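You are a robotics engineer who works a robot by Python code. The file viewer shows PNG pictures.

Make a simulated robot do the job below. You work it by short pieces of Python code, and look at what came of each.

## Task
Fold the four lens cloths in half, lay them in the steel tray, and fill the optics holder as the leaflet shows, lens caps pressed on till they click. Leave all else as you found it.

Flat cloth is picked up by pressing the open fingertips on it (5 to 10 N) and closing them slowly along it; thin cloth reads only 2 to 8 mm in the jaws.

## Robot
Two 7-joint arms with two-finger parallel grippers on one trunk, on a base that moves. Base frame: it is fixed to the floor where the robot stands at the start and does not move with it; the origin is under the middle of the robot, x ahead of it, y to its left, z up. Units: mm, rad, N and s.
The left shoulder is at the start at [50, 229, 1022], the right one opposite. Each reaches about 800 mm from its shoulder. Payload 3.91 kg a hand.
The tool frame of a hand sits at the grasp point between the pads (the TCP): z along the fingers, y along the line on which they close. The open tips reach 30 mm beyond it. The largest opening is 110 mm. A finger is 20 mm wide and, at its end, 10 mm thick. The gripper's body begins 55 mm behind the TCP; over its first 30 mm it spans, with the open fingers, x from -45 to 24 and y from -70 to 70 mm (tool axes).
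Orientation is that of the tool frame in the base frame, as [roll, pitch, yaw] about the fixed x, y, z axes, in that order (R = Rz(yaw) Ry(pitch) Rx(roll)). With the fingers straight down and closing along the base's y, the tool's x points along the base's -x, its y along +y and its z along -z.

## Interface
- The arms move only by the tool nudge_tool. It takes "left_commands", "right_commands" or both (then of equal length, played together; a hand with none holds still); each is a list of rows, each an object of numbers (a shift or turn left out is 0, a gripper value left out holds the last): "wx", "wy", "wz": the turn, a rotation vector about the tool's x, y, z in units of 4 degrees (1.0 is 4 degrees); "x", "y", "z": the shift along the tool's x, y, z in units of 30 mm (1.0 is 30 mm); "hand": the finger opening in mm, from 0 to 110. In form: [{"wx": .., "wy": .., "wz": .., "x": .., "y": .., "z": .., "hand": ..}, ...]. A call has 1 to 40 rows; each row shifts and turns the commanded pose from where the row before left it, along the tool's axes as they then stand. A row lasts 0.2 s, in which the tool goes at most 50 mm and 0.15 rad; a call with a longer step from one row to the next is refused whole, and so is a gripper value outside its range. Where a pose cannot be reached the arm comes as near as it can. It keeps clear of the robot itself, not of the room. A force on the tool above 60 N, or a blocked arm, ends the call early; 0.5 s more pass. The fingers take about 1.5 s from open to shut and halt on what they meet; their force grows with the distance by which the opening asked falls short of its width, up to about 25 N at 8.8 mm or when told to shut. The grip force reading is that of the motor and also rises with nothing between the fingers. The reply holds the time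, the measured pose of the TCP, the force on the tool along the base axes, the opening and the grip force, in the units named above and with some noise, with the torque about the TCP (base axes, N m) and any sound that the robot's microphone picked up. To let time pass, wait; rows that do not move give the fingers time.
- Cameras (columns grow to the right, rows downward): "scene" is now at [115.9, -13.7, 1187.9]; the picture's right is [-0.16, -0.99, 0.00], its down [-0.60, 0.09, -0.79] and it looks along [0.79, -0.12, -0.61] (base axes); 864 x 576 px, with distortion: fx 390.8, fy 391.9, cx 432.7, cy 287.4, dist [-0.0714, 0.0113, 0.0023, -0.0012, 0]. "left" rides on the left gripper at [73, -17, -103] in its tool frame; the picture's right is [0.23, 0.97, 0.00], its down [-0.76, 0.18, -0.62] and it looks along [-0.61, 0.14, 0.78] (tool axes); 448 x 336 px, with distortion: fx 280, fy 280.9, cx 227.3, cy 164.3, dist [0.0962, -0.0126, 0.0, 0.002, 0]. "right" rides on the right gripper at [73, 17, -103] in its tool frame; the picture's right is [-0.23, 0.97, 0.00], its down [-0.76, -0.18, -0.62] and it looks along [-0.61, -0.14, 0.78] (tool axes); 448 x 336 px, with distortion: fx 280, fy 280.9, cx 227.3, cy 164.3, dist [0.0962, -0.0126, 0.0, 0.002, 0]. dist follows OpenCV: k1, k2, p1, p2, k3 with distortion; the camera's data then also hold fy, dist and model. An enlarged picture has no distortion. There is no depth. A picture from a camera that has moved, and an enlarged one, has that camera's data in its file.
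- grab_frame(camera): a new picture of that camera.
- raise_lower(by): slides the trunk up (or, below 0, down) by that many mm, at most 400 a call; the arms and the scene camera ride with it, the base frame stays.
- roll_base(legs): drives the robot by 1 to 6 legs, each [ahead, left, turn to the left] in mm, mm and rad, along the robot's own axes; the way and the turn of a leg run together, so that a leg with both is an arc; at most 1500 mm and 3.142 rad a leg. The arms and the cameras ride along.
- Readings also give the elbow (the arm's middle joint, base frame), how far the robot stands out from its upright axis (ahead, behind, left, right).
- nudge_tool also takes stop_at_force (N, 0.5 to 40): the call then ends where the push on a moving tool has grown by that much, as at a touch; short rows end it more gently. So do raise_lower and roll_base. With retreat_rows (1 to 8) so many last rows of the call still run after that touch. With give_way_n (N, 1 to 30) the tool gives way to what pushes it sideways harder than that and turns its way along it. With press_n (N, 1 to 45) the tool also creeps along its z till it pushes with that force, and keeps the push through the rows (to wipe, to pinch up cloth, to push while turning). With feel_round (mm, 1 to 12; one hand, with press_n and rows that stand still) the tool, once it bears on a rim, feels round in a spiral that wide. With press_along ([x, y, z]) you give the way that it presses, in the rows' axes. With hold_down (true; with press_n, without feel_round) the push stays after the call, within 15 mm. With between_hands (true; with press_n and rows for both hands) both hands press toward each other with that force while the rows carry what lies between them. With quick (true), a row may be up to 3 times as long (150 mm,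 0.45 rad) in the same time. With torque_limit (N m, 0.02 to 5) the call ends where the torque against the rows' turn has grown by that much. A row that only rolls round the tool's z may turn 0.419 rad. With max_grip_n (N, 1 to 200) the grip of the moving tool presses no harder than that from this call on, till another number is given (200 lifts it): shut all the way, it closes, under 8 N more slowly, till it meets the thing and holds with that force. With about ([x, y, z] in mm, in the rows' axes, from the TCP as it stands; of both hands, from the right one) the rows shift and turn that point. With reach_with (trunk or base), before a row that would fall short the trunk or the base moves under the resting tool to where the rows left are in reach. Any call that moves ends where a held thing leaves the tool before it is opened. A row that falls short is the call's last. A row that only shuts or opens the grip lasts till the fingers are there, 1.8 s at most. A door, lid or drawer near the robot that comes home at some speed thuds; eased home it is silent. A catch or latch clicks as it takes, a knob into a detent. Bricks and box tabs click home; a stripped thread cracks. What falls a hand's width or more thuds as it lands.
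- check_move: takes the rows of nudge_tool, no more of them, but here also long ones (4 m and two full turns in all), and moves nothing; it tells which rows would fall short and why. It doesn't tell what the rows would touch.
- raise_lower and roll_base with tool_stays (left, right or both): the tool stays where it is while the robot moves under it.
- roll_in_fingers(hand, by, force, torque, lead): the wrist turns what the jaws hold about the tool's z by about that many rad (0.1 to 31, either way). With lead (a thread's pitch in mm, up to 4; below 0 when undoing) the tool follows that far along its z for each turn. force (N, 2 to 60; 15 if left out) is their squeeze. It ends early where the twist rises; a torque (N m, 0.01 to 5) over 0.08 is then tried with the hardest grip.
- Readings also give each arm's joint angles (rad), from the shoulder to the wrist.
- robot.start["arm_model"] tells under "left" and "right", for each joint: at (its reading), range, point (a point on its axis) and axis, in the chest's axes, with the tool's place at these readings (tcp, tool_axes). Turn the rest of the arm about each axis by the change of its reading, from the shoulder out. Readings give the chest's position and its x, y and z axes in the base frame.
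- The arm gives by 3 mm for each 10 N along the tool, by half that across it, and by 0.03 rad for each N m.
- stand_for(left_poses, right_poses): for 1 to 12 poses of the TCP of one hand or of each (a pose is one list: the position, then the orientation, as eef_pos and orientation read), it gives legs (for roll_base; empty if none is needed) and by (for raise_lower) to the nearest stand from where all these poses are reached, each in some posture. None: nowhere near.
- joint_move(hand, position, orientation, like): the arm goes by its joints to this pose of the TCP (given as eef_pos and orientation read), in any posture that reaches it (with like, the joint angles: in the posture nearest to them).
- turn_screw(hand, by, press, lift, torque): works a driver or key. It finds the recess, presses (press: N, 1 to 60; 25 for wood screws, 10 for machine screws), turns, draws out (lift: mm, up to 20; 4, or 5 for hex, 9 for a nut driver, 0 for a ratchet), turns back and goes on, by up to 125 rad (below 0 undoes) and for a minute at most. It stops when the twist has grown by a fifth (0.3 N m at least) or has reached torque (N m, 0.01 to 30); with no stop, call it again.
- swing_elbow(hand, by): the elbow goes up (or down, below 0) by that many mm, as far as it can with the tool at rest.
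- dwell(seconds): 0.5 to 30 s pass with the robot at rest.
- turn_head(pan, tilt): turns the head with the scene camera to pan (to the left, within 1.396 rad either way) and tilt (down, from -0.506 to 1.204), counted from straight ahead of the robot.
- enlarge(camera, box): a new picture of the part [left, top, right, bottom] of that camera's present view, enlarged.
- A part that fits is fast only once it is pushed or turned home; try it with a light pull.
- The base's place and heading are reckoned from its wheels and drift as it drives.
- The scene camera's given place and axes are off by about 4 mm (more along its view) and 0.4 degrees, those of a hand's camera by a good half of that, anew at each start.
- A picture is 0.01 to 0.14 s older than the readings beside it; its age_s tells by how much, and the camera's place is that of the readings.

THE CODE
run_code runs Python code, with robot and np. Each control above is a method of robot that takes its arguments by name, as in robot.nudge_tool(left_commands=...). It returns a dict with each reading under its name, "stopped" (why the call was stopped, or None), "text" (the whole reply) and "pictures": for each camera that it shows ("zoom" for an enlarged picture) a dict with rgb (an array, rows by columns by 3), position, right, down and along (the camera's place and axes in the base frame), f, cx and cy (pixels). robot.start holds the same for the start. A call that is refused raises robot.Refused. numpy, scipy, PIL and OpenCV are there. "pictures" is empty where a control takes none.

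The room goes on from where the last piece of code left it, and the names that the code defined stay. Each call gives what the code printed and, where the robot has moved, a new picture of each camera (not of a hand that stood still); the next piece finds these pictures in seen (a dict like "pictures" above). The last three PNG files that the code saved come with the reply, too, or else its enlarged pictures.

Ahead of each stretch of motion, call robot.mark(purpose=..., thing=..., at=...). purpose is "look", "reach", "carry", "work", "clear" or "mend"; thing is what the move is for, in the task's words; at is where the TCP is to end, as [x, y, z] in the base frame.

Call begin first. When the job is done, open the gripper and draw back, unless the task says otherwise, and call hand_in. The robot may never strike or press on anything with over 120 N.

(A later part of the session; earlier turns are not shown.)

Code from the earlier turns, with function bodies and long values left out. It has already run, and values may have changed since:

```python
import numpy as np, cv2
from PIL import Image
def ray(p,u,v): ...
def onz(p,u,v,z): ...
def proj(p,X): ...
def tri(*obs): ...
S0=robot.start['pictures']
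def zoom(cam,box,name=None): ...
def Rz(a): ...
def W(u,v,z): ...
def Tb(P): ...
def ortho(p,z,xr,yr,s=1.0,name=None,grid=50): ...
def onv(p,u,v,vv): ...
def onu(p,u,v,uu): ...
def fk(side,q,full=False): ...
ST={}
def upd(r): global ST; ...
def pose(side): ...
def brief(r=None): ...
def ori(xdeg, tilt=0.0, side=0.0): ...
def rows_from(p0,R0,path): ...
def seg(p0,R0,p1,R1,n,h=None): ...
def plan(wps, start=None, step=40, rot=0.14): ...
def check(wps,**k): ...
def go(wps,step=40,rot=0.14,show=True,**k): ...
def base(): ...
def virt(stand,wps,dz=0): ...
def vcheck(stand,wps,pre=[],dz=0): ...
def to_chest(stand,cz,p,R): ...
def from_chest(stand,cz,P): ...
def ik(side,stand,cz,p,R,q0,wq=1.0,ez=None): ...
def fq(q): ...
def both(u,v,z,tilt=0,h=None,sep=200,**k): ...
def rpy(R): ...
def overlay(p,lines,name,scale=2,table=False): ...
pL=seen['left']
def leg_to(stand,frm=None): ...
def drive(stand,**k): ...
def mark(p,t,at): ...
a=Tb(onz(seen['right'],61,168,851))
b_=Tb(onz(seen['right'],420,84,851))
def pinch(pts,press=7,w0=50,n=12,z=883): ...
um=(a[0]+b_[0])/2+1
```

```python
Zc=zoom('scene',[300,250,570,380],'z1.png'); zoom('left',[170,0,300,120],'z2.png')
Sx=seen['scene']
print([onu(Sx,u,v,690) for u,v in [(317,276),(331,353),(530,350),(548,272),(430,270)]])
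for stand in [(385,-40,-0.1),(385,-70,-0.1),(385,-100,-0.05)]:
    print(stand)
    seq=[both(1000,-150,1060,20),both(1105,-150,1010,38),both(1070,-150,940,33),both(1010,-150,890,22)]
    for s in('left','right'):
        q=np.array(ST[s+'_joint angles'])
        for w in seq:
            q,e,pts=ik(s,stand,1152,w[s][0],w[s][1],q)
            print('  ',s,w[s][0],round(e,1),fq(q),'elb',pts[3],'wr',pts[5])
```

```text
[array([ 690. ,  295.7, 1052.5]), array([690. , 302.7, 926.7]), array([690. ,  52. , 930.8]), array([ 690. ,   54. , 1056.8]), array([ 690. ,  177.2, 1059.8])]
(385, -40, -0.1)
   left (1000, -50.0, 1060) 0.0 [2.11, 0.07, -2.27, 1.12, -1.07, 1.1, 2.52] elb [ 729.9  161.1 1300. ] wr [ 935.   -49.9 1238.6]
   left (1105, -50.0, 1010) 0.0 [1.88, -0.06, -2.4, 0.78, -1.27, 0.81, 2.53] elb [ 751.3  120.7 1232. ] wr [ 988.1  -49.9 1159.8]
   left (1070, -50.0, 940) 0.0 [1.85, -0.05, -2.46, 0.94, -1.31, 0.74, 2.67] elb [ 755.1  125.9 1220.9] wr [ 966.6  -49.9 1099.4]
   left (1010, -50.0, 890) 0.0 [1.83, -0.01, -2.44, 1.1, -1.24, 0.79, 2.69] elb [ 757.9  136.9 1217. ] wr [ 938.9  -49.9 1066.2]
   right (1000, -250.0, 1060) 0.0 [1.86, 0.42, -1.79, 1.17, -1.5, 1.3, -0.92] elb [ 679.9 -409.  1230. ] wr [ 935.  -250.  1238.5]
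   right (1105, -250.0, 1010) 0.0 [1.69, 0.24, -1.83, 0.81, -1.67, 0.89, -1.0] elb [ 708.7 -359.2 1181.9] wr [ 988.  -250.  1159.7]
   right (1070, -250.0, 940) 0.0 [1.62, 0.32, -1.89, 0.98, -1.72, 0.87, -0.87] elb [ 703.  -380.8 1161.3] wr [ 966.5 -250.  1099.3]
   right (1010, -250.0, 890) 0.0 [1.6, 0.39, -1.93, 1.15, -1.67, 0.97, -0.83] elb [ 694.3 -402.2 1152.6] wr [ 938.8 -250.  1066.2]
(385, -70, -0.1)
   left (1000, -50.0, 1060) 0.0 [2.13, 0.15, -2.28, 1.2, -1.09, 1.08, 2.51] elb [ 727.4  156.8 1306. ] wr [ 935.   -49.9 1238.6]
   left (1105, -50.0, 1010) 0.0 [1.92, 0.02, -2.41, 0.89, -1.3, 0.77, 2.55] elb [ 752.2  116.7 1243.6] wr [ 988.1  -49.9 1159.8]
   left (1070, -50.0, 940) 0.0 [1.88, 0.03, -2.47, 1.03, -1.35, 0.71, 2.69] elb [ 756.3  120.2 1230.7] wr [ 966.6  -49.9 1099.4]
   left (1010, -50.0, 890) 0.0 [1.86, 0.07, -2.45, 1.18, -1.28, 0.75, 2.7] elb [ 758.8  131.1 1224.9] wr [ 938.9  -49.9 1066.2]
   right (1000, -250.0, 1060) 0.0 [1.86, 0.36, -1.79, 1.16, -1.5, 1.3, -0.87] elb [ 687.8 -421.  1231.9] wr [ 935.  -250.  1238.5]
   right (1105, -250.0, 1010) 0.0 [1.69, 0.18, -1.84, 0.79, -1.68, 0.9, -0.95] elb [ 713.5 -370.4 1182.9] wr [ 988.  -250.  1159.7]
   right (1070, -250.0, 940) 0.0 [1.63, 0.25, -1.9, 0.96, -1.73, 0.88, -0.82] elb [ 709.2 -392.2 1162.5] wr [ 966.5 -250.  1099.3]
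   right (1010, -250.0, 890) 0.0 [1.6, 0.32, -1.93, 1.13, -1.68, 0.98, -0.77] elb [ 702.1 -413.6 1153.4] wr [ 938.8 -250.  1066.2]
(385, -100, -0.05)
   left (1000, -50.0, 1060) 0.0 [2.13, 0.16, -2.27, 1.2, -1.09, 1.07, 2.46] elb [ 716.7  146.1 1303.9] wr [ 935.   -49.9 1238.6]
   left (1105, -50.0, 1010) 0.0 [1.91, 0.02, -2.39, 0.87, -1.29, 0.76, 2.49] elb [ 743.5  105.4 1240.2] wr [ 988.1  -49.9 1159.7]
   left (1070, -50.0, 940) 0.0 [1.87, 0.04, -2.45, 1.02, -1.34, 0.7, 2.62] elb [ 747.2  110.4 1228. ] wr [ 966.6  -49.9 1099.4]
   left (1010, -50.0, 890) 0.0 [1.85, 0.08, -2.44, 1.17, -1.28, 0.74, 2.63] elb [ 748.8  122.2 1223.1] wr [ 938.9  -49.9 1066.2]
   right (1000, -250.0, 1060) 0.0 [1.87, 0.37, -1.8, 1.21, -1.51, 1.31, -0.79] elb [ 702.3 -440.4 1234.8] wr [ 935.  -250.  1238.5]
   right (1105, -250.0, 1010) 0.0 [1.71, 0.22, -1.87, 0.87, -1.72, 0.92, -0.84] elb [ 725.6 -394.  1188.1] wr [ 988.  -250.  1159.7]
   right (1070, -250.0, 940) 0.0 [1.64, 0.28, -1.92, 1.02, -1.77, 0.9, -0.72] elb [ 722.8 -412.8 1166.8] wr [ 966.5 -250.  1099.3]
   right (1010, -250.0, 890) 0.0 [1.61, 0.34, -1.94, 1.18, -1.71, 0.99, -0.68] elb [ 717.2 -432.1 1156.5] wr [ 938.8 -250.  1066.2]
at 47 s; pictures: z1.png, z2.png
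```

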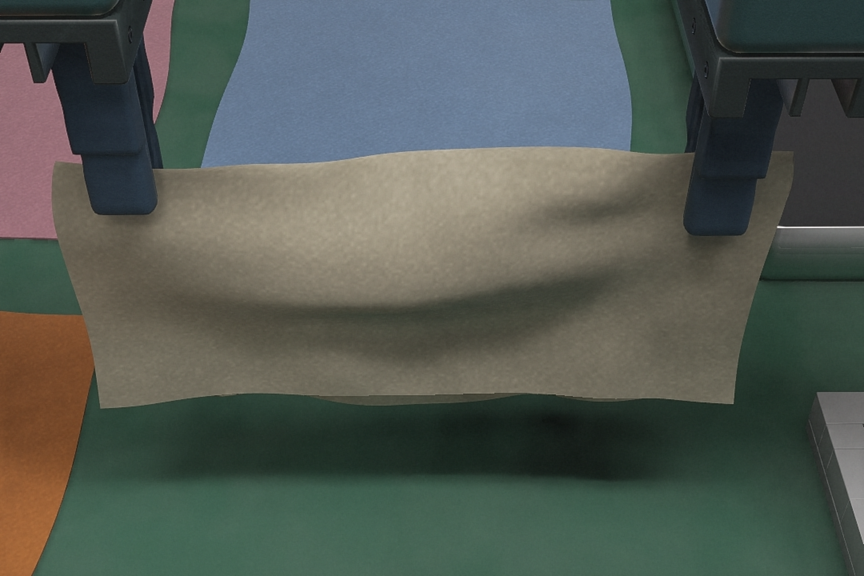

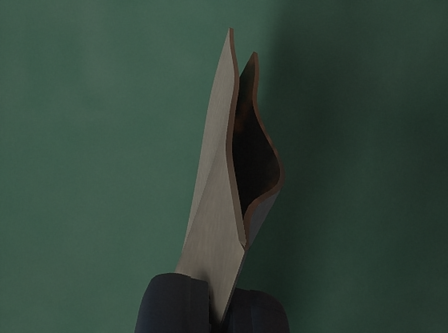

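```python
def ony(p,u,v,y):
    o,d=ray(p,u,v); return o+d*(y-o[1])/d[1]
k=2.5
print('right hip',[ony(pL,530/k,490/k,y) for y in(-80,-110)])
print('right thigh top',[ony(pL,590/k,420/k,y) for y in(-110,-140)],[ony(pL,600/k,340/k,y) for y in(-110,-140)])
print('right knee',[ony(pL,655/k,215/k,y) for y in(-110,-150)])
print('left knee',[ony(pL,460/k,50/k,y) for y in(110,150)])
print('left hip',[ony(pL,245/k,390/k,y) for y in(170,200)])
print('pelvis',[ony(pL,u/k,v/k,0) for u,v in[(450,392),(440,440),(435,480)]])
def clear_leaflet(pts,rad=(55,50)):
    # min clearance of upper arm and forearm to the leaflet's top edge / face
    A=np.array([[u,v,z] for v in np.linspace(-333,-757,40) for u,z in zip(np.linspace(590,728,14),np.linspace(852,1118,14))])
    out=[]
    for (a,b),r_ in zip([(pts[1],pts[3]),(pts[3],pts[5])],rad):
        d=b-a; t=np.clip((A-a)@d/(d@d),0,1); out.append(round(float(np.min(np.linalg.norm(A-(a+t[:,None]*d),axis=1))-r_)))
    return out
for stand,cz in [((385,-60,-0.1),1152),((385,-60,-0.1),1210),((385,-60,-0.1),1250)]:
    print(stand,cz)
    for s in('left','right'):
        q=np.array(ST['left_joint angles']); q[6]=2.6 if s=='left' else -0.5
        for w in seq+[both(870,-150,890,15)]:
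            q,e,pts=ik(s,stand,cz,w[s][0],w[s][1],q)
            print('  ',s,w[s][0],round(e,1),fq(q),'elb',pts[3],clear_leaflet(pts))
```

```text
right hip [array([ 35.1, -80. , 833. ]), array([ -11.1, -110. ,  796. ])]
right thigh top [array([  81.7, -110. ,  756.6]), array([  43.9, -140. ,  716. ])] [array([  89.8, -110. ,  647.2]), array([  52.7, -140. ,  596.8])]
right knee [array([ 175. , -110. ,  507.6]), array([ 135.8, -150. ,  423.6])]
left knee [array([-35.9, 110. ,  51.7]), array([153.5, 150. , 458.8])]
left hip [array([-68.3, 170. , 796.2]), array([ 251. ,  200. , 1026.6])]
pelvis [array([-18.3,   0. , 723. ]), array([-14. ,   0. , 789.5]), array([ -3.3,   0. , 842.5])]
(385, -60, -0.1) 1152
   left (1000, -50.0, 1060) 0.0 [2.13, 0.12, -2.28, 1.18, -1.08, 1.08, 2.52] elb [ 728.4  158.4 1304.1] [464, 321]
   left (1105, -50.0, 1010) 0.0 [1.91, -0.01, -2.41, 0.86, -1.29, 0.78, 2.55] elb [ 752.2  118.3 1240.1] [413, 335]
   left (1070, -50.0, 940) 0.0 [1.87, 0.01, -2.47, 1.0, -1.33, 0.72, 2.68] elb [ 756.2  122.3 1227.7] [414, 320]
   left (1010, -50.0, 890) 0.0 [1.85, 0.04, -2.45, 1.15, -1.27, 0.76, 2.7] elb [ 758.7  133.2 1222.4] [424, 307]
   left (870, -50.0, 890) 10.0 [2.11, 0.02, -2.55, 1.69, -1.21, 0.64, 2.98] elb [ 730.4  129.1 1296.7] [439, 253]
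   right (1000, -250.0, 1060) 0.0 [2.09, 0.27, -2.24, 1.16, -1.1, 1.06, -0.96] elb [ 673.1 -388.3 1290.4] [123, 108]
   right (1105, -250.0, 1010) 0.0 [1.84, 0.12, -2.29, 0.8, -1.23, 0.72, -0.99] elb [ 709.8 -345.3 1222.4] [51, 48]
   right (1070, -250.0, 940) 0.0 [1.81, 0.16, -2.37, 0.97, -1.29, 0.65, -0.86] elb [ 709.6 -357.7 1212.5] [41, 29]
   right (1010, -250.0, 890) 0.0 [1.81, 0.21, -2.4, 1.14, -1.25, 0.72, -0.83] elb [ 706.  -373.  1211.4] [41, 18]
   right (870, -250.0, 890) 0.0 [2.07, 0.33, -2.54, 1.76, -1.44, 0.64, -0.42] elb [ 670.2 -408.3 1280.1] [116, 4]
(385, -60, -0.1) 1210
   left (1000, -50.0, 1060) 0.0 [2.05, 0.11, -2.33, 1.22, -1.15, 0.97, 2.59] elb [ 739.8  155.1 1339.7] [473, 321]
   left (1105, -50.0, 1010) 0.0 [1.81, -0.03, -2.46, 0.84, -1.35, 0.7, 2.62] elb [ 758.5  111.5 1267.6] [415, 335]
   left (1070, -50.0, 940) 0.0 [1.75, -0.03, -2.51, 0.93, -1.39, 0.65, 2.74] elb [ 761.7  112.  1248.3] [410, 320]
   left (1010, -50.0, 890) 0.0 [1.72, 0.01, -2.48, 1.07, -1.32, 0.7, 2.73] elb [ 764.1  122.  1240.2] [418, 307]
   left (870, -50.0, 890) 22.1 [1.93, 0.02, -2.55, 1.57, -1.31, 0.63, 2.98] elb [ 751.5  127.2 1304. ] [441, 257]
   right (1000, -250.0, 1060) 0.0 [2.01, 0.27, -2.29, 1.2, -1.16, 0.95, -0.9] elb [ 683.3 -389.2 1326.2] [154, 132]
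   right (1105, -250.0, 1010) 0.0 [1.75, 0.1, -2.33, 0.77, -1.28, 0.63, -0.94] elb [ 716.1 -341.  1250.2] [78, 72]
   right (1070, -250.0, 940) 0.0 [1.7, 0.12, -2.4, 0.9, -1.33, 0.57, -0.83] elb [ 716.5 -348.6 1234.2] [62, 47]
   right (1010, -250.0, 890) 0.0 [1.69, 0.17, -2.42, 1.05, -1.29, 0.64, -0.81] elb [ 713.8 -362.8 1230.6] [59, 33]
   right (870, -250.0, 890) 0.0 [1.92, 0.31, -2.55, 1.7, -1.6, 0.59, -0.31] elb [ 689.1 -403.7 1295.8] [126, 13]
(385, -60, -0.1) 1250
   left (1000, -50.0, 1060) 0.0 [1.98, 0.1, -2.36, 1.22, -1.19, 0.91, 2.63] elb [ 747.4  150.4 1361.2] [480, 321]
   left (1105, -50.0, 1010) 0.0 [1.73, -0.05, -2.49, 0.79, -1.39, 0.65, 2.66] elb [ 761.2  105.  1281.9] [414, 335]
   left (1070, -50.0, 940) 0.0 [1.65, -0.05, -2.53, 0.85, -1.42, 0.61, 2.75] elb [ 762.6  104.1 1257.7] [405, 320]
   left (1010, -50.0, 890) 0.0 [1.62, -0.02, -2.5, 0.98, -1.35, 0.66, 2.73] elb [ 764.4  113.9 1248.2] [412, 307]
   left (870, -50.0, 890) 27.2 [1.81, 0.01, -2.55, 1.48, -1.37, 0.63, 2.98] elb [ 760.7  124.8 1306.7] [441, 259]
   right (1000, -250.0, 1060) 0.0 [1.95, 0.26, -2.32, 1.21, -1.19, 0.88, -0.87] elb [ 691.  -387.2 1348.4] [175, 145]
   right (1105, -250.0, 1010) 0.0 [1.66, 0.08, -2.35, 0.72, -1.3, 0.58, -0.93] elb [ 719.3 -334.8 1264.7] [92, 84]
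   right (1070, -250.0, 940) 0.0 [1.6, 0.1, -2.41, 0.81, -1.34, 0.53, -0.84] elb [ 718.9 -339.9 1244.2] [72, 55]
   right (1010, -250.0, 890) 0.0 [1.59, 0.14, -2.43, 0.96, -1.3, 0.6, -0.83] elb [ 716.3 -353.9 1239.7] [67, 39]
   right (870, -250.0, 890) 0.0 [1.8, 0.3, -2.54, 1.63, -1.7, 0.58, -0.25] elb [ 698.1 -401.4 1302.5] [132, 18]
at 47 s; pictures: none, as the robot has not moved
```

```python
seqF=[both(1000,-148,1060,20),both(1105,-148,1005,40),both(1070,-148,940,35),both(1012,-148,890,25)]
seqN=[both(985,-148,1005,25),both(945,-148,940,20),both(885,-148,890,12)]
for stand,cz in [((385,0,-0.15),1200),((380,40,-0.2),1200),((380,40,-0.2),1152),((375,70,-0.25),1200),((340,40,-0.2),1200)]:
    print(stand,cz)
    for s in('left','right'):
        q=np.array([2.0,0.3,-2.0,1.2,-1.2,1.0,2.4]) if s=='left' else np.array([2.1,0.3,-2.3,1.2,-1.1,1.0,-0.8])
        o=[]
        for w in seqF+seqN:
            q1,e,pts=ik(s,stand,cz,w[s][0],w[s][1],q)
            o.append((round(e),round(q1[3],2),round(q1[1],2),round(q1[6],2)) if s=='left' else (round(e),round(q1[3],2),min(clear_leaflet(pts))))
        print('  ',s,[tuple(float(a) for a in x) for x in o])
```

```text
(385, 0, -0.15) 1200
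   left [(0.0, 1.12, 0.09, 2.66), (0.0, 0.76, -0.05, 2.71), (0.0, 0.87, -0.03, 2.83), (0.0, 1.02, 0.01, 2.86), (0.0, 1.29, 0.09, 2.9), (0.0, 1.37, 0.21, 2.98), (2.0, 1.47, -0.08, 2.98)]
   right [(0.0, 1.13, 121.0), (0.0, 0.72, 58.0), (0.0, 0.87, 35.0), (0.0, 1.04, 20.0), (0.0, 1.33, 87.0), (0.0, 1.43, 48.0), (0.0, 1.56, 15.0)]
(380, 40, -0.2) 1200
   left [(0.0, 1.02, 0.03, 2.67), (0.0, 0.61, -0.11, 2.67), (0.0, 0.75, -0.08, 2.8), (0.0, 0.91, -0.04, 2.85), (0.0, 1.2, 0.04, 2.9), (0.0, 1.28, 0.17, 2.98), (1.0, 1.38, -0.13, 2.98)]
   right [(0.0, 0.99, 114.0), (0.0, 0.45, 56.0), (0.0, 0.67, 30.0), (0.0, 0.89, 13.0), (0.0, 1.21, 80.0), (0.0, 1.32, 41.0), (0.0, 1.46, 10.0)]
(380, 40, -0.2) 1152
   left [(0.0, 0.97, 0.03, 2.62), (0.0, 0.64, -0.1, 2.63), (0.0, 0.82, -0.06, 2.77), (0.0, 0.99, -0.01, 2.83), (0.0, 1.2, 0.06, 2.85), (0.0, 1.32, 0.06, 2.96), (0.0, 1.44, -0.05, 2.98)]
   right [(0.0, 0.95, 95.0), (0.0, 0.49, 42.0), (0.0, 0.75, 16.0), (0.0, 0.97, -1.0), (0.0, 1.21, 64.0), (0.0, 1.35, 28.0), (0.0, 1.51, -1.0)]
(375, 70, -0.25) 1200
   left [(0.0, 0.94, 0.01, 2.68), (0.0, 0.48, -0.15, 2.62), (0.0, 0.65, -0.11, 2.77), (0.0, 0.83, -0.07, 2.83), (0.0, 1.13, 0.02, 2.91), (0.0, 1.22, -0.05, 2.98), (1.0, 1.32, -0.14, 2.98)]
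   right [(0.0, 0.82, 109.0), (11.0, 0.13, 79.0), (0.0, 0.3, 53.0), (0.0, 0.69, 21.0), (0.0, 1.07, 74.0), (0.0, 1.2, 37.0), (0.0, 1.35, 9.0)]
(340, 40, -0.2) 1200
   left [(0.0, 0.71, -0.05, 2.48), (15.0, 0.13, -0.25, 2.32), (4.0, 0.13, -0.26, 2.34), (0.0, 0.55, -0.13, 2.56), (0.0, 0.96, 0.0, 2.72), (0.0, 1.07, 0.01, 2.83), (0.0, 1.21, 0.02, 2.91)]
   right [(0.0, 0.59, 100.0), (29.0, 0.13, 67.0), (16.0, 0.13, 56.0), (0.0, 0.38, 31.0), (0.0, 0.92, 68.0), (0.0, 1.07, 32.0), (0.0, 1.24, 4.0)]
at 47 s; pictures: none, as the robot has not moved
```

```python
def both(u,v,z,tilt=0,h=None,sep=200,side=0,dzl=0,**k):
    return dict(left=((u,v+sep/2,z+dzl),ori(90,tilt,side),h),right=((u,v-sep/2,z),ori(90,tilt,side),h),**k)
def mk(sd):
  return [both(1000,-148,1060,20,side=sd),both(1105,-148,1005,40,side=sd),both(1070,-148,940,33,side=sd),both(1012,-148,890,20,side=sd),both(985,-148,1005,20,side=sd),both(945,-148,940,12,side=sd),both(885,-148,890,5,side=sd)]
for stand,cz,sd in [((385,-30,-0.1),1230,0),((385,-30,-0.1),1230,-10),((385,-30,-0.05),1200,-12),((385,0,-0.1),1230,-12),((375,-30,-0.1),1230,-10)]:
    print(stand,cz,sd)
    for s in('left','right'):
        q=np.array([2.0,0.3,-2.0,1.2,-1.2,1.0,2.4]) if s=='left' else np.array([2.1,0.3,-2.3,1.2,-1.1,1.0,-0.8])
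        o=[]
        for w in mk(sd):
            q1,e,pts=ik(s,stand,cz,w[s][0],w[s][1],q)
            o.append((round(e),round(q1[3],2),round(q1[1],2),round(q1[6],2)) if s=='left' else (round(e),round(q1[3],2),min(clear_leaflet(pts))))
        print('  ',s,[tuple(float(a) for a in x) for x in o])
```

```text
(385, -30, -0.1) 1230 0
   left [(0.0, 1.14, 0.09, 2.65), (0.0, 0.74, -0.06, 2.7), (0.0, 0.79, -0.05, 2.72), (0.0, 0.88, -0.02, 2.65), (0.0, 1.22, 0.09, 2.76), (0.0, 1.24, 0.09, 2.77), (0.0, 1.36, 0.09, 2.86)]
   right [(0.0, 1.22, 138.0), (0.0, 0.81, 79.0), (0.0, 0.87, 53.0), (0.0, 0.96, 34.0), (0.0, 1.3, 105.0), (0.0, 1.33, 68.0), (0.0, 1.46, 33.0)]
(385, -30, -0.1) 1230 -10
   left [(0.0, 1.23, 0.2, 2.67), (0.0, 0.84, 0.03, 2.78), (0.0, 0.89, 0.05, 2.78), (0.0, 0.98, 0.09, 2.66), (0.0, 1.3, 0.2, 2.78), (0.0, 1.33, 0.2, 2.76), (0.0, 1.44, 0.21, 2.83)]
   right [(0.0, 1.21, 148.0), (0.0, 0.79, 89.0), (0.0, 0.85, 64.0), (0.0, 0.94, 48.0), (0.0, 1.28, 116.0), (0.0, 1.32, 81.0), (0.0, 1.45, 50.0)]
(385, -30, -0.05) 1200 -12
   left [(0.0, 1.16, 0.15, 2.6), (0.0, 0.77, -0.02, 2.67), (0.0, 0.86, 0.01, 2.69), (0.0, 0.97, 0.06, 2.59), (0.0, 1.25, 0.16, 2.71), (0.0, 1.3, 0.17, 2.7), (0.0, 1.44, 0.18, 2.77)]
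   right [(0.0, 1.27, 143.0), (0.0, 0.93, 90.0), (0.0, 1.0, 67.0), (0.0, 1.09, 51.0), (0.0, 1.36, 113.0), (0.0, 1.41, 80.0), (0.0, 1.54, 49.0)]
(385, 0, -0.1) 1230 -12
   left [(0.0, 1.16, 0.13, 2.68), (0.0, 0.74, -0.05, 2.76), (0.0, 0.8, -0.02, 2.76), (0.0, 0.9, 0.02, 2.64), (0.0, 1.23, 0.13, 2.79), (0.0, 1.26, 0.13, 2.76), (0.0, 1.38, 0.14, 2.83)]
   right [(0.0, 1.22, 150.0), (0.0, 0.8, 94.0), (0.0, 0.86, 71.0), (0.0, 0.95, 55.0), (0.0, 1.29, 119.0), (0.0, 1.32, 85.0), (0.0, 1.45, 53.0)]
(375, -30, -0.1) 1230 -10
   left [(0.0, 1.17, 0.18, 2.62), (0.0, 0.74, 0.0, 2.69), (0.0, 0.81, 0.03, 2.7), (0.0, 0.91, 0.07, 2.59), (0.0, 1.24, 0.19, 2.73), (0.0, 1.27, 0.19, 2.71), (0.0, 1.39, 0.2, 2.78)]
   right [(0.0, 1.14, 143.0), (0.0, 0.68, 80.0), (0.0, 0.76, 56.0), (0.0, 0.86, 41.0), (0.0, 1.22, 112.0), (0.0, 1.26, 77.0), (0.0, 1.39, 46.0)]
at 47 s; pictures: none, as the robot has not moved
```

```python
mark('carry','cream lens cloth to the steel tray',(800,-158,1113))
upd(robot.raise_lower(by=58))
upd(robot.swing_elbow(hand='right',by=75)); brief()
t0=ST['time']; drive((375,-25,-0.06)); print(ST['time']-t0, ST['stands out'])
```

```text
t 48.8 stopped: None | base [260.7 180.1] 0.001 chest z 1210.3
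  left T [ 692.5  273.6 1124.9] x [0.007, 1.0, 0.0] z [-0.006, 0.0, -1.0] F [-0.1  0.2 -0.2] M [-0.03, -0.0, 0.0] w 2.4 g 25.3 elb [ 531.2  509.8 1404.9] q [2.34, 0.4, -2.21, 1.77, -0.9, 1.23, 2.59]
  right T [ 690.8   74.4 1113.2] x [0.007, 1.0, -0.002] z [-0.001, -0.002, -1.0] F [0.1 0.  0.3] M [-0.0, 0.03, -0.01] w 2.7 g 25.5 elb [ 540.1 -174.6 1380. ] q [2.24, 0.46, -2.11, 1.8, -1.01, 1.28, -0.48]
t 51.4 stopped: None | base [377.2 -27.1] -0.065 chest z 1210.4
  left T [ 812.3   43.  1124.7] x [0.068, 0.998, 0.0] z [-0.006, 0.0, -1.0] F [ 0.5 -0.2 -0.3] M [0.03, 0.08, 0.01] w 2.4 g 25.0 elb [ 665.6  289.1 1404.9] q [2.34, 0.4, -2.21, 1.77, -0.9, 1.23, 2.59]
  right T [ 798. -156. 1113.] x [0.068, 0.998, -0.001] z [0.001, -0.001, -1.0] F [-0.   0.3  0.1] M [-0.04, 0.0, 0.01] w 2.7 g 24.9 elb [ 633.1 -394.7 1379. ] q [2.24, 0.46, -2.11, 1.8, -1.02, 1.28, -0.48]
2.6000000000000014 [490.0, 300.0, 400.0, 420.0]
at 51 s; pictures: scene, right, left
```

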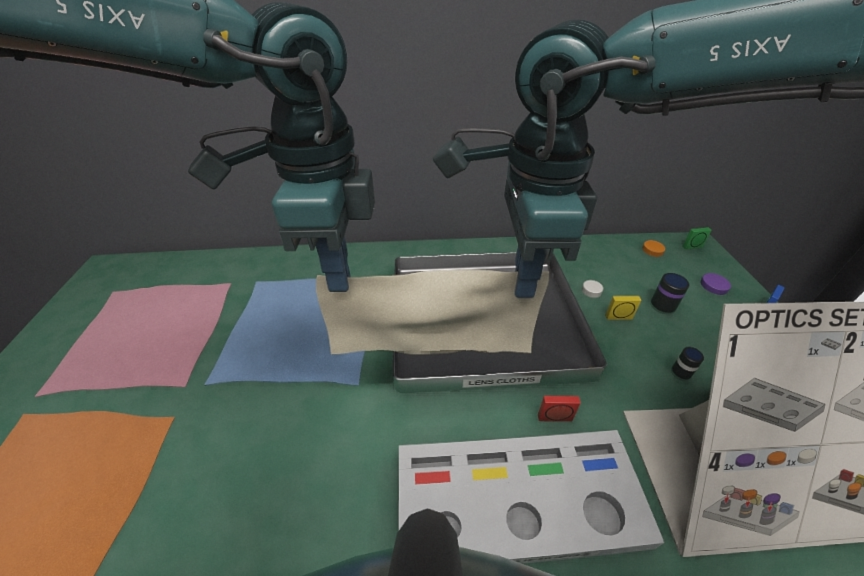

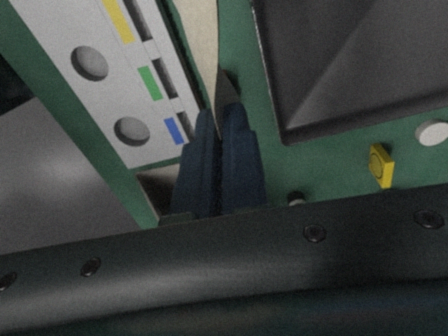

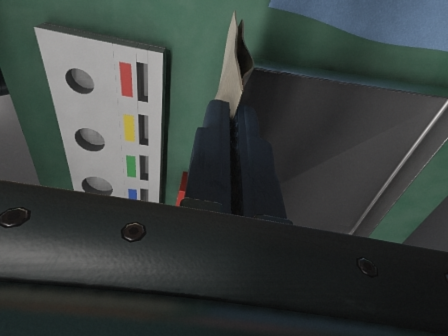

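```python
S4=seen['scene'];L4=seen['left'];R4=seen['right']
ortho(S4,883,(780,1220),(-380,60),1.6,'a.png')
a=ortho(L4,883,(780,1220),(-380,60),1.3); b_=ortho(R4,883,(780,1220),(-380,60),1.3); Image.fromarray(np.hstack([a,b_])).save('b.png')
zoom('scene',[670,290,864,570],'z1.png')
print(Tb(tri((S4,604,368),(R4,282,143))[0]),Tb(tri((S4,395,378),(L4,252,67))[0]),onv(S4,723,303,-333),Tb(tri((S4,723,303),(S0['scene'],657,66))[0]))
```

```text
[ 828.  -317.   894.2] [849.1  -1.3 872.9] [ 733.4 -333.  1119.1] [ 736.5 -336.7 1116. ]
at 53 s; pictures: a.png, b.png, z1.png
```

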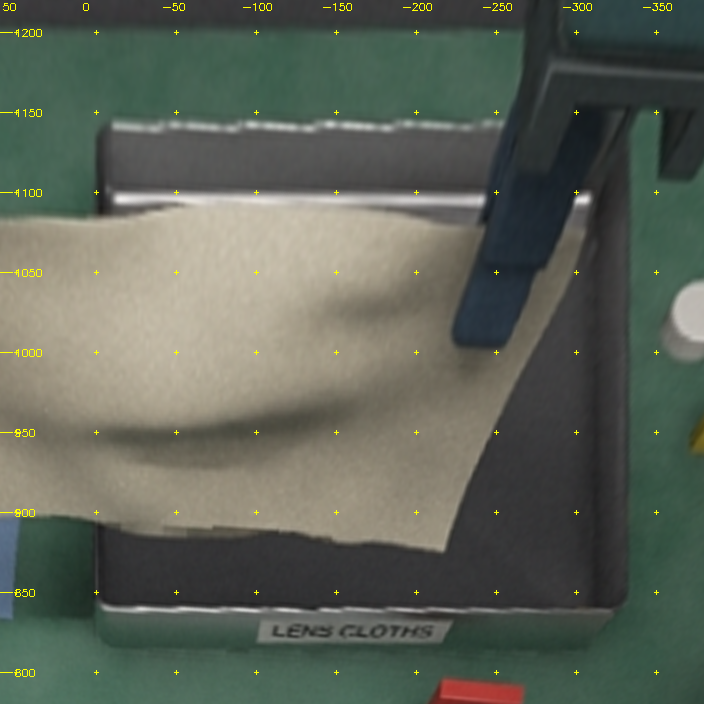

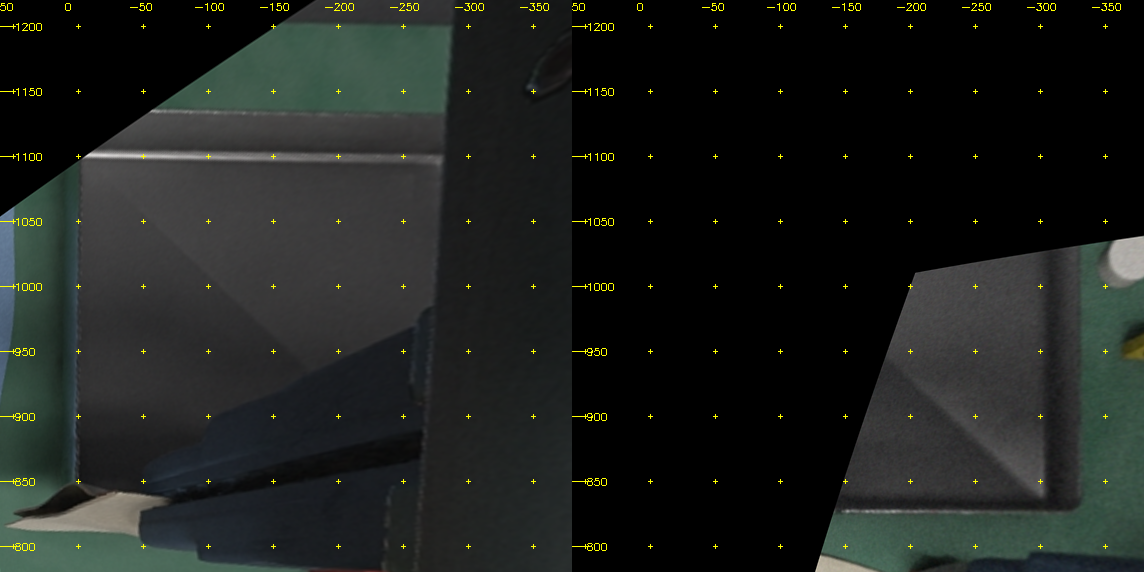

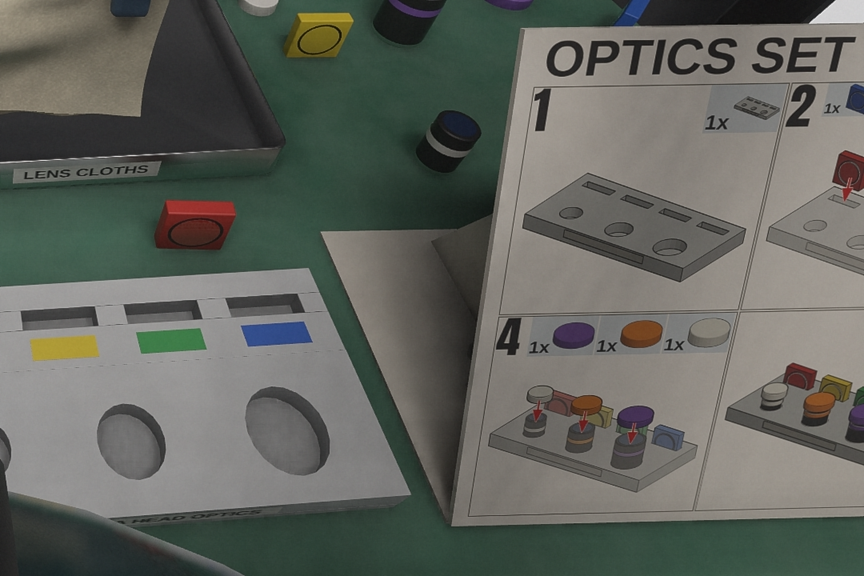

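```python
def tips(u,v,z,tilt,side=-10,h=None,sep=202,dl=0,**k):
    # both fingertips on a line; dl: the left pinch is shallower by this much
    R=ori(90,tilt,side); zt=Tb(R[:,2])
    return dict(left=(np.array([u,v+sep/2,z])-(30+dl)*zt,R,h),right=(np.array([u,v-sep/2,z])-30*zt,R,h),**k)
def sim(wps,stand=None,cz=None):
    for s in('left','right'):
        if s not in wps[0]: continue
        q=np.array(ST[s+'_joint angles']); o=[]
        for w in wps:
            q,e,pts=ik(s,base() if stand is None else stand,cz or ST['chest position'][2],w[s][0],w[s][1],q)
            o.append((round(e),round(q[3],2),round(q[6],2),min(clear_leaflet(pts))))
        print(s,[tuple(float(a) for a in x) for x in o])
def arm_clear(side='right'):
    pts=from_chest(base(),ST['chest position'][2],fk(side,ST[side+'_joint angles'],True)[2]); return clear_leaflet(pts)
vc=-152
appr=[tips(980,-120,1050,20,-6,dl=12),tips(1112,vc,968,38,dl=12,step=30)]
lay=[tips(1112-a,vc,853+h,t,dl=d,step=12) for a,h,t,d in[(6,98,38,12),(26,84,36,12),(48,66,34,11),(68,46,32,9),(84,26,30,5),(93,13,30,1)]]
sim(appr+lay); check(appr+lay);
```

```text
left [(0.0, 1.35, 2.62, 357.0), (0.0, 0.84, 2.69, 347.0), (0.0, 0.87, 2.75, 342.0), (0.0, 0.97, 2.82, 335.0), (0.0, 1.05, 2.9, 327.0), (0.0, 1.11, 2.96, 322.0), (0.0, 1.12, 2.98, 320.0), (5.0, 1.1, 2.98, 321.0)]
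right [(0.0, 1.37, -0.76, 145.0), (0.0, 0.87, -0.81, 69.0), (0.0, 0.9, -0.75, 62.0), (0.0, 1.0, -0.67, 62.0), (0.0, 1.09, -0.59, 57.0), (0.0, 1.16, -0.52, 50.0), (0.0, 1.19, -0.49, 41.0), (0.0, 1.22, -0.42, 35.0)]
26 rows: every row is in reach
at 53 s; pictures: scene
```

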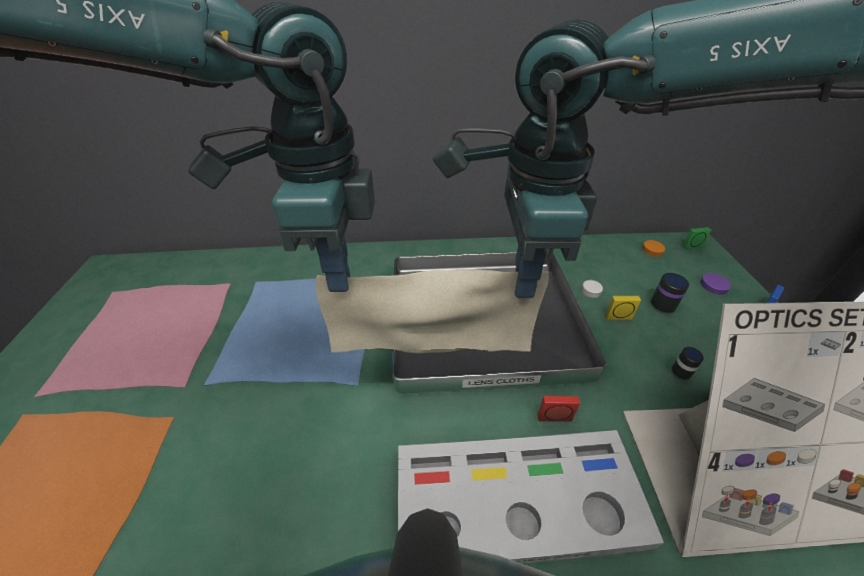

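```python
mark('carry','cream lens cloth into the steel tray',appr[-1]['right'][0])
go(appr); print(arm_clear()); sim(lay)
zoom('scene',[360,170,620,400],'z1.png');
```

```text
t 55.4 stopped: None | base [377.3 -27.5] -0.065 chest z 1209.8
  left T [1086.2  -46.1 1000.1] x [0.0, 0.986, -0.168] z [0.615, -0.133, -0.777] F [-0.8  0.5  1.1] M [-0.07, 0.05, -0.06] w 2.4 g 25.4 elb [ 748.  160. 1241.] q [1.71, -0.0, -2.22, 0.83, -1.53, 0.68, 2.7]
  right T [1093.3 -250.5  991.1] x [0.005, 0.984, -0.177] z [0.614, -0.143, -0.777] F [ 0.2  0.1 -0.2] M [0.04, 0.1, -0.03] w 2.7 g 24.9 elb [ 712.1 -330.6 1232. ] q [1.68, 0.22, -2.17, 0.85, -1.7, 0.76, -0.83]
  TEXT: left joints allow a turn about the tool's z of: [5.585, -0.349] | right joints allow a turn about the tool's z of: [3.84, -2.094]
[60, 55]
left [(0.0, 0.87, 2.77, 342.0), (0.0, 0.97, 2.84, 335.0), (0.0, 1.05, 2.91, 327.0), (0.0, 1.11, 2.97, 322.0), (0.0, 1.12, 2.98, 320.0), (0.0, 1.13, 2.98, 319.0)]
right [(0.0, 0.9, -0.76, 48.0), (0.0, 1.0, -0.69, 46.0), (0.0, 1.1, -0.61, 41.0), (0.0, 1.16, -0.56, 33.0), (0.0, 1.19, -0.52, 24.0), (0.0, 1.22, -0.47, 16.0)]
at 56 s; pictures: scene, right, left, z1.png
```

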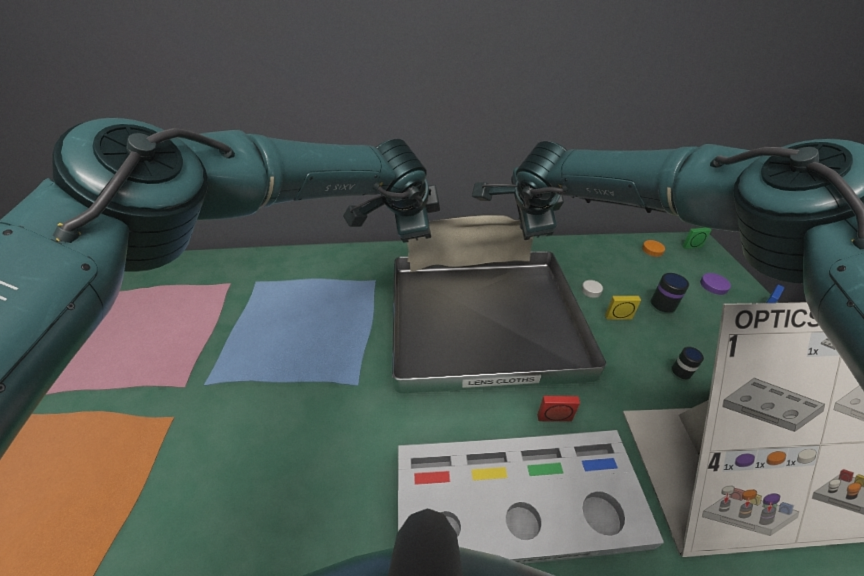

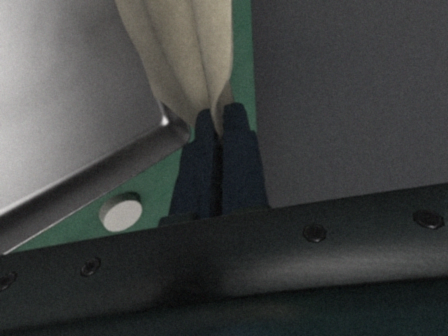

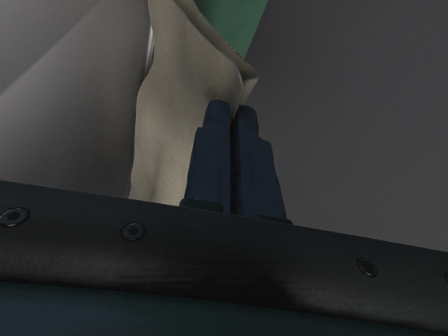

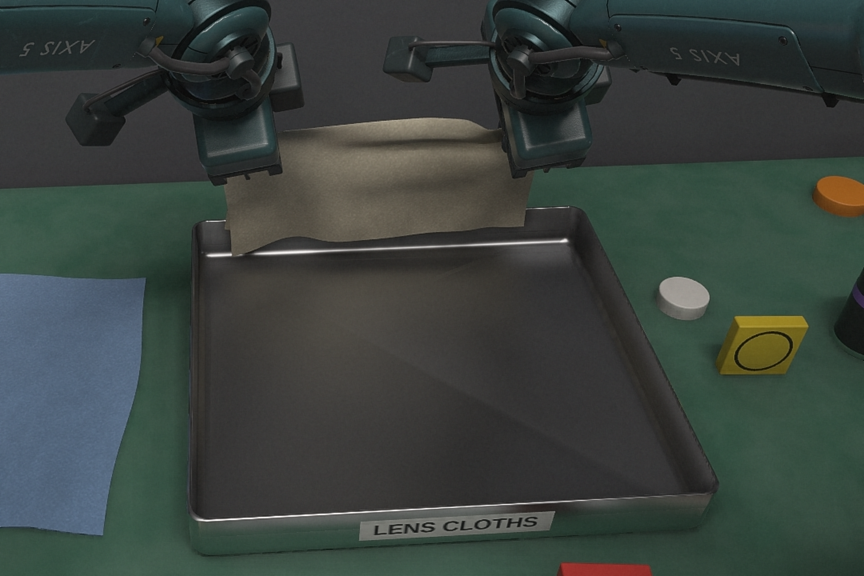

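```python
mark('carry','cream lens cloth into the steel tray',appr[-1]['right'][0])
upd(robot.swing_elbow(hand='right',by=30)); brief()
lay=[tips(1110-a,vc,853+h,t,dl=d,step=12) for a,h,t,d in[(6,98,36,12),(26,84,32,12),(48,66,28,11),(68,46,25,9),(84,26,23,5),(93,13,22,1)]]
print(arm_clear()); sim(lay); check(lay);
```

```text
t 56.9 stopped: None | base [377.3 -27.5] -0.065 chest z 1209.7
  left T [1086.1  -46.2 1000.2] x [0.0, 0.985, -0.17] z [0.614, -0.134, -0.778] F [-0.8  0.3  0.8] M [-0.03, 0.03, -0.03] w 2.4 g 25.7 elb [ 748.1  161.2 1241. ] q [1.71, -0.0, -2.21, 0.83, -1.53, 0.68, 2.7]
  right T [1093.1 -250.7  991.1] x [-0.002, 0.985, -0.175] z [0.613, -0.137, -0.778] F [0.3 0.1 0. ] M [0.01, 0.1, -0.06] w 2.7 g 24.3 elb [ 713.7 -305.8 1259.9] q [1.78, 0.12, -2.51, 0.86, -1.37, 0.61, -0.84]
[90, 81]
left [(0.0, 0.84, 2.69, 346.0), (0.0, 0.9, 2.67, 343.0), (0.0, 0.95, 2.66, 339.0), (0.0, 0.99, 2.67, 336.0), (0.0, 1.0, 2.68, 333.0), (0.0, 1.0, 2.68, 332.0)]
right [(0.0, 0.87, -0.83, 76.0), (0.0, 0.93, -0.83, 75.0), (0.0, 0.98, -0.82, 71.0), (0.0, 1.03, -0.79, 65.0), (0.0, 1.07, -0.76, 57.0), (0.0, 1.08, -0.73, 51.0)]
15 rows: every row is in reach
at 57 s; pictures: scene
```

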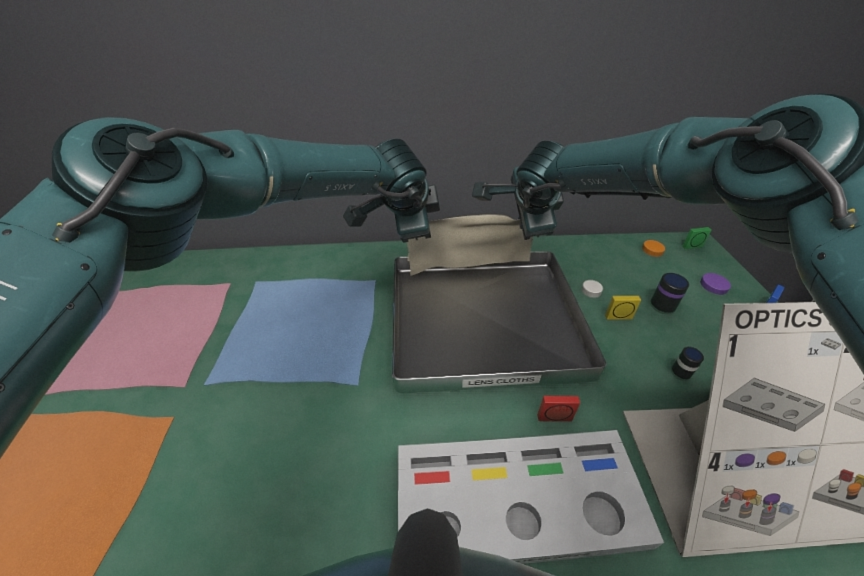

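```python
Za=zoom('scene',[390,200,490,290],'z1.png')
La=robot.grab_frame(camera='left')['pictures']['left']; Image.fromarray(cv2.resize(La['rgb'],None,fx=2,fy=2)).save('z2.png')
Ra=robot.grab_frame(camera='right')['pictures']['right']; Image.fromarray(cv2.resize(Ra['rgb'],None,fx=2,fy=2)).save('z3.png')
```

```text
at 57 s; pictures: z1.png, z2.png, z3.png
```

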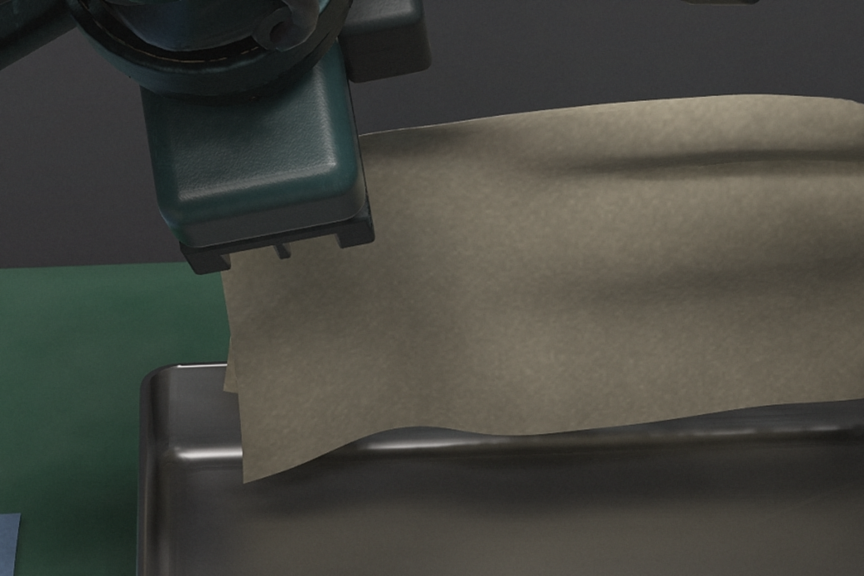

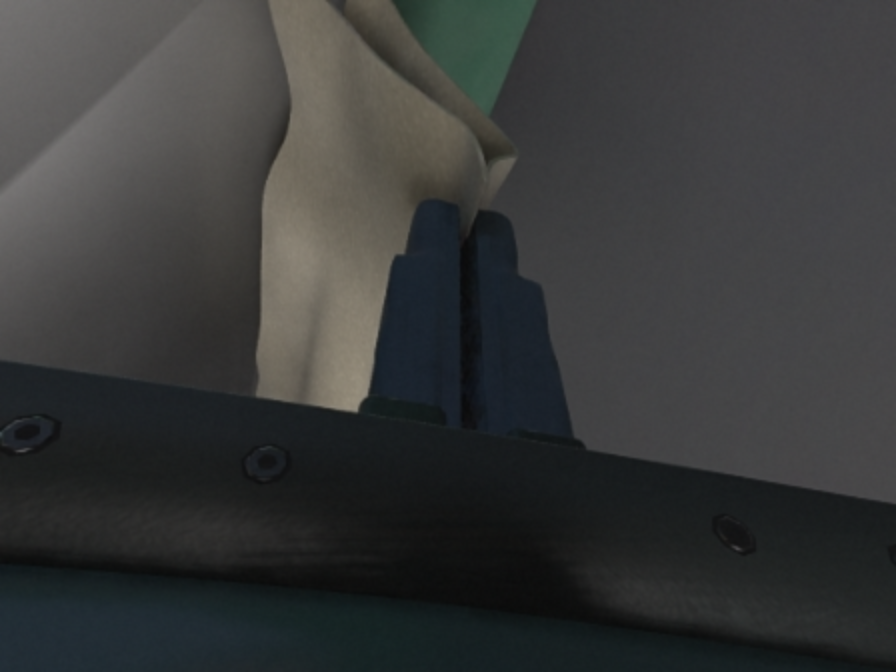

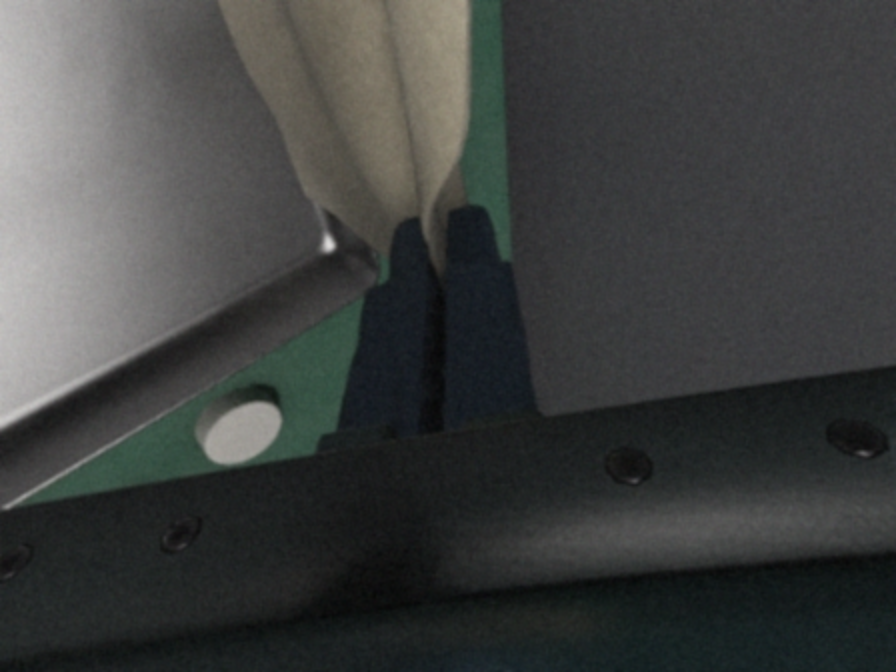

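```python
print([onu(Za,243,483,u) for u in(1080,1095,1110)],[onu(Za,224,392,u) for u in(1120,1130)],[onu(Za,700,415,u) for u in(1110,1120)])
lay=[tips(1112-a,vc,853+h,t,dl=d,step=12) for a,h,t,d in[(8,102,36,12),(32,88,32,12),(56,68,28,11)]]
mark('carry','lay the cream lens cloth in the steel tray',(1008,-253,893))
go(lay); print(arm_clear()); zoom('scene',[380,200,580,340],'z1.png');
```

```text
[array([1080. ,  -31.4,  882.9]), array([1095. ,  -31.3,  870.5]), array([1110. ,  -31.3,  858.1])] [array([1120. ,  -26.6,  887.6]), array([1130. ,  -26.5,  879.9])] [array([1110. , -178. ,  878.1]), array([1120. , -180.3,  870.2])]
t 59.2 stopped: None | base [377.3 -27.5] -0.065 chest z 1209.6
  left T [1037.   -44.1  956.6] x [-0.002, 0.984, -0.178] z [0.473, -0.156, -0.867] F [-0.2  0.5  0.5] M [-0.06, 0.0, -0.04] w 2.4 g 24.8 elb [ 750.1  181.6 1237. ] q [1.7, 0.07, -2.2, 0.99, -1.48, 0.72, 2.7]
  right T [1042.5 -247.5  946.5] x [0.004, 0.986, -0.168] z [0.474, -0.15, -0.868] F [-0.1 -0.1  0.2] M [0.03, 0.03, -0.04] w 2.7 g 25.2 elb [ 709.2 -338.8 1241. ] q [1.72, 0.24, -2.29, 1.02, -1.58, 0.8, -0.76]
  TEXT: left joints allow a turn about the tool's z of: [5.585, -0.349] | right joints allow a turn about the tool's z of: [3.665, -2.094]
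[69, 53]
at 59 s; pictures: scene, right, left, z1.png
```

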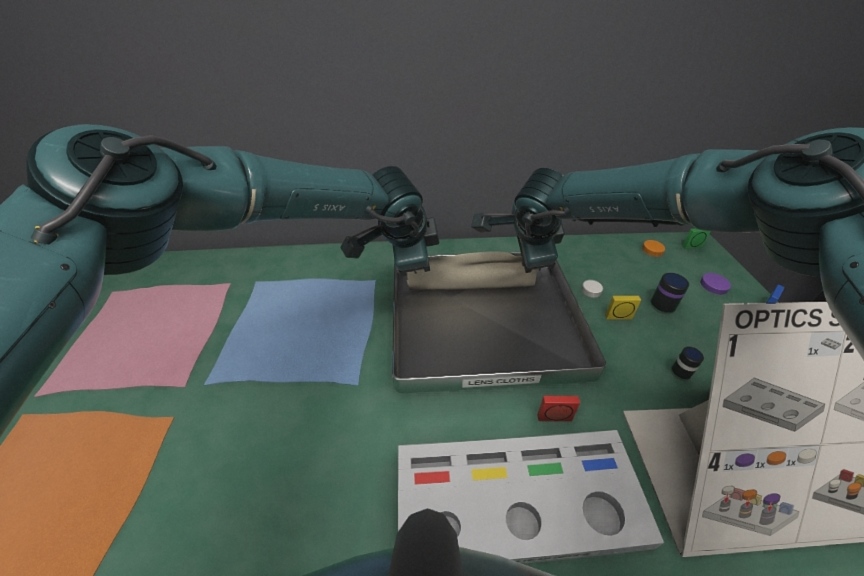

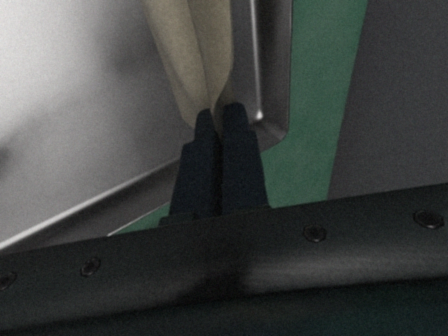

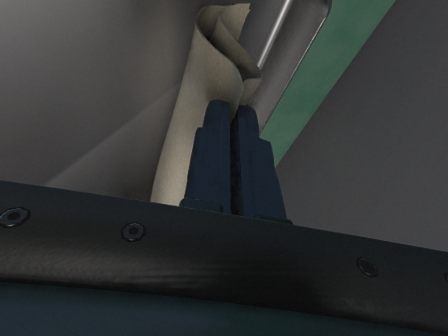

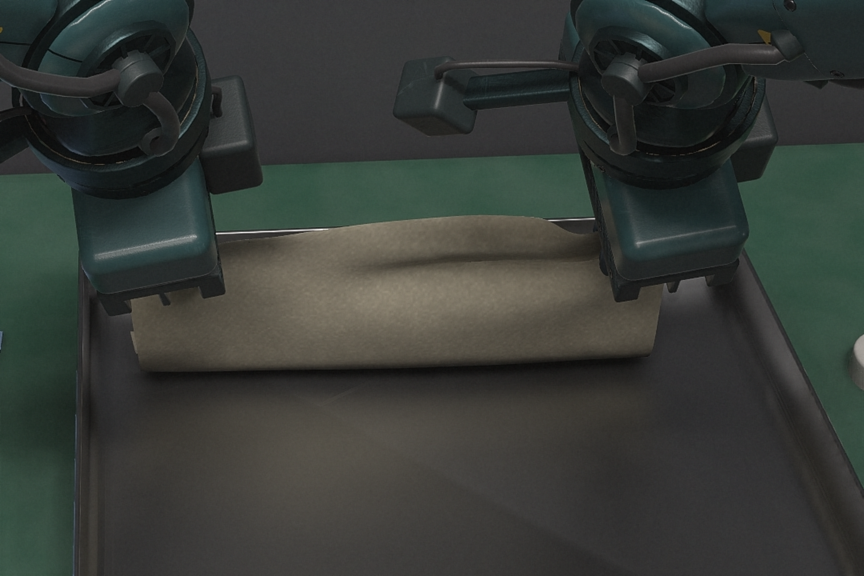

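```python
print(Tb(onz(seen['left'],250,5,856)),Tb(onz(seen['scene'],470,289,856)))
lay=[tips(u,vc,853+h,t,dl=d,step=12) for u,h,t,d in[(1034,47,25,9),(1014,26,23,5),(1003,13,22,1)]]
sim(lay)
go(lay); print(arm_clear()); zoom('scene',[380,220,580,360],'z1.png');
```

```text
[1093.8  -19.4  856. ] [1062.5 -147.8  856. ]
left [(0.0, 1.04, 2.72, 331.0), (0.0, 1.08, 2.75, 326.0), (0.0, 1.09, 2.77, 325.0)]
right [(0.0, 1.09, -0.73, 46.0), (0.0, 1.15, -0.67, 37.0), (0.0, 1.18, -0.64, 31.0)]
t 61.4 stopped: None | base [377.3 -27.5] -0.065 chest z 1211.1
  left T [991.2 -46.1 895. ] x [0.0, 0.985, -0.172] z [0.376, -0.16, -0.913] F [-0.3  0.2  0.6] M [-0.01, -0.05, 0.0] w 2.4 g 25.1 elb [ 751.9  184.8 1216.1] q [1.63, 0.07, -2.24, 1.08, -1.5, 0.69, 2.77]
  right T [ 991.1 -248.2  894.2] x [0.002, 0.984, -0.177] z [0.368, -0.165, -0.915] F [ 0.1 -0.1  0.4] M [0.03, 0.03, -0.04] w 2.7 g 24.5 elb [ 703.4 -362.8 1215. ] q [1.62, 0.33, -2.2, 1.16, -1.72, 0.89, -0.67]
  TEXT: left joints allow a turn about the tool's z of: [5.76, -0.349] | right joints allow a turn about the tool's z of: [3.665, -2.269]
[44, 18]
at 61 s; pictures: scene, right, left, z1.png
```

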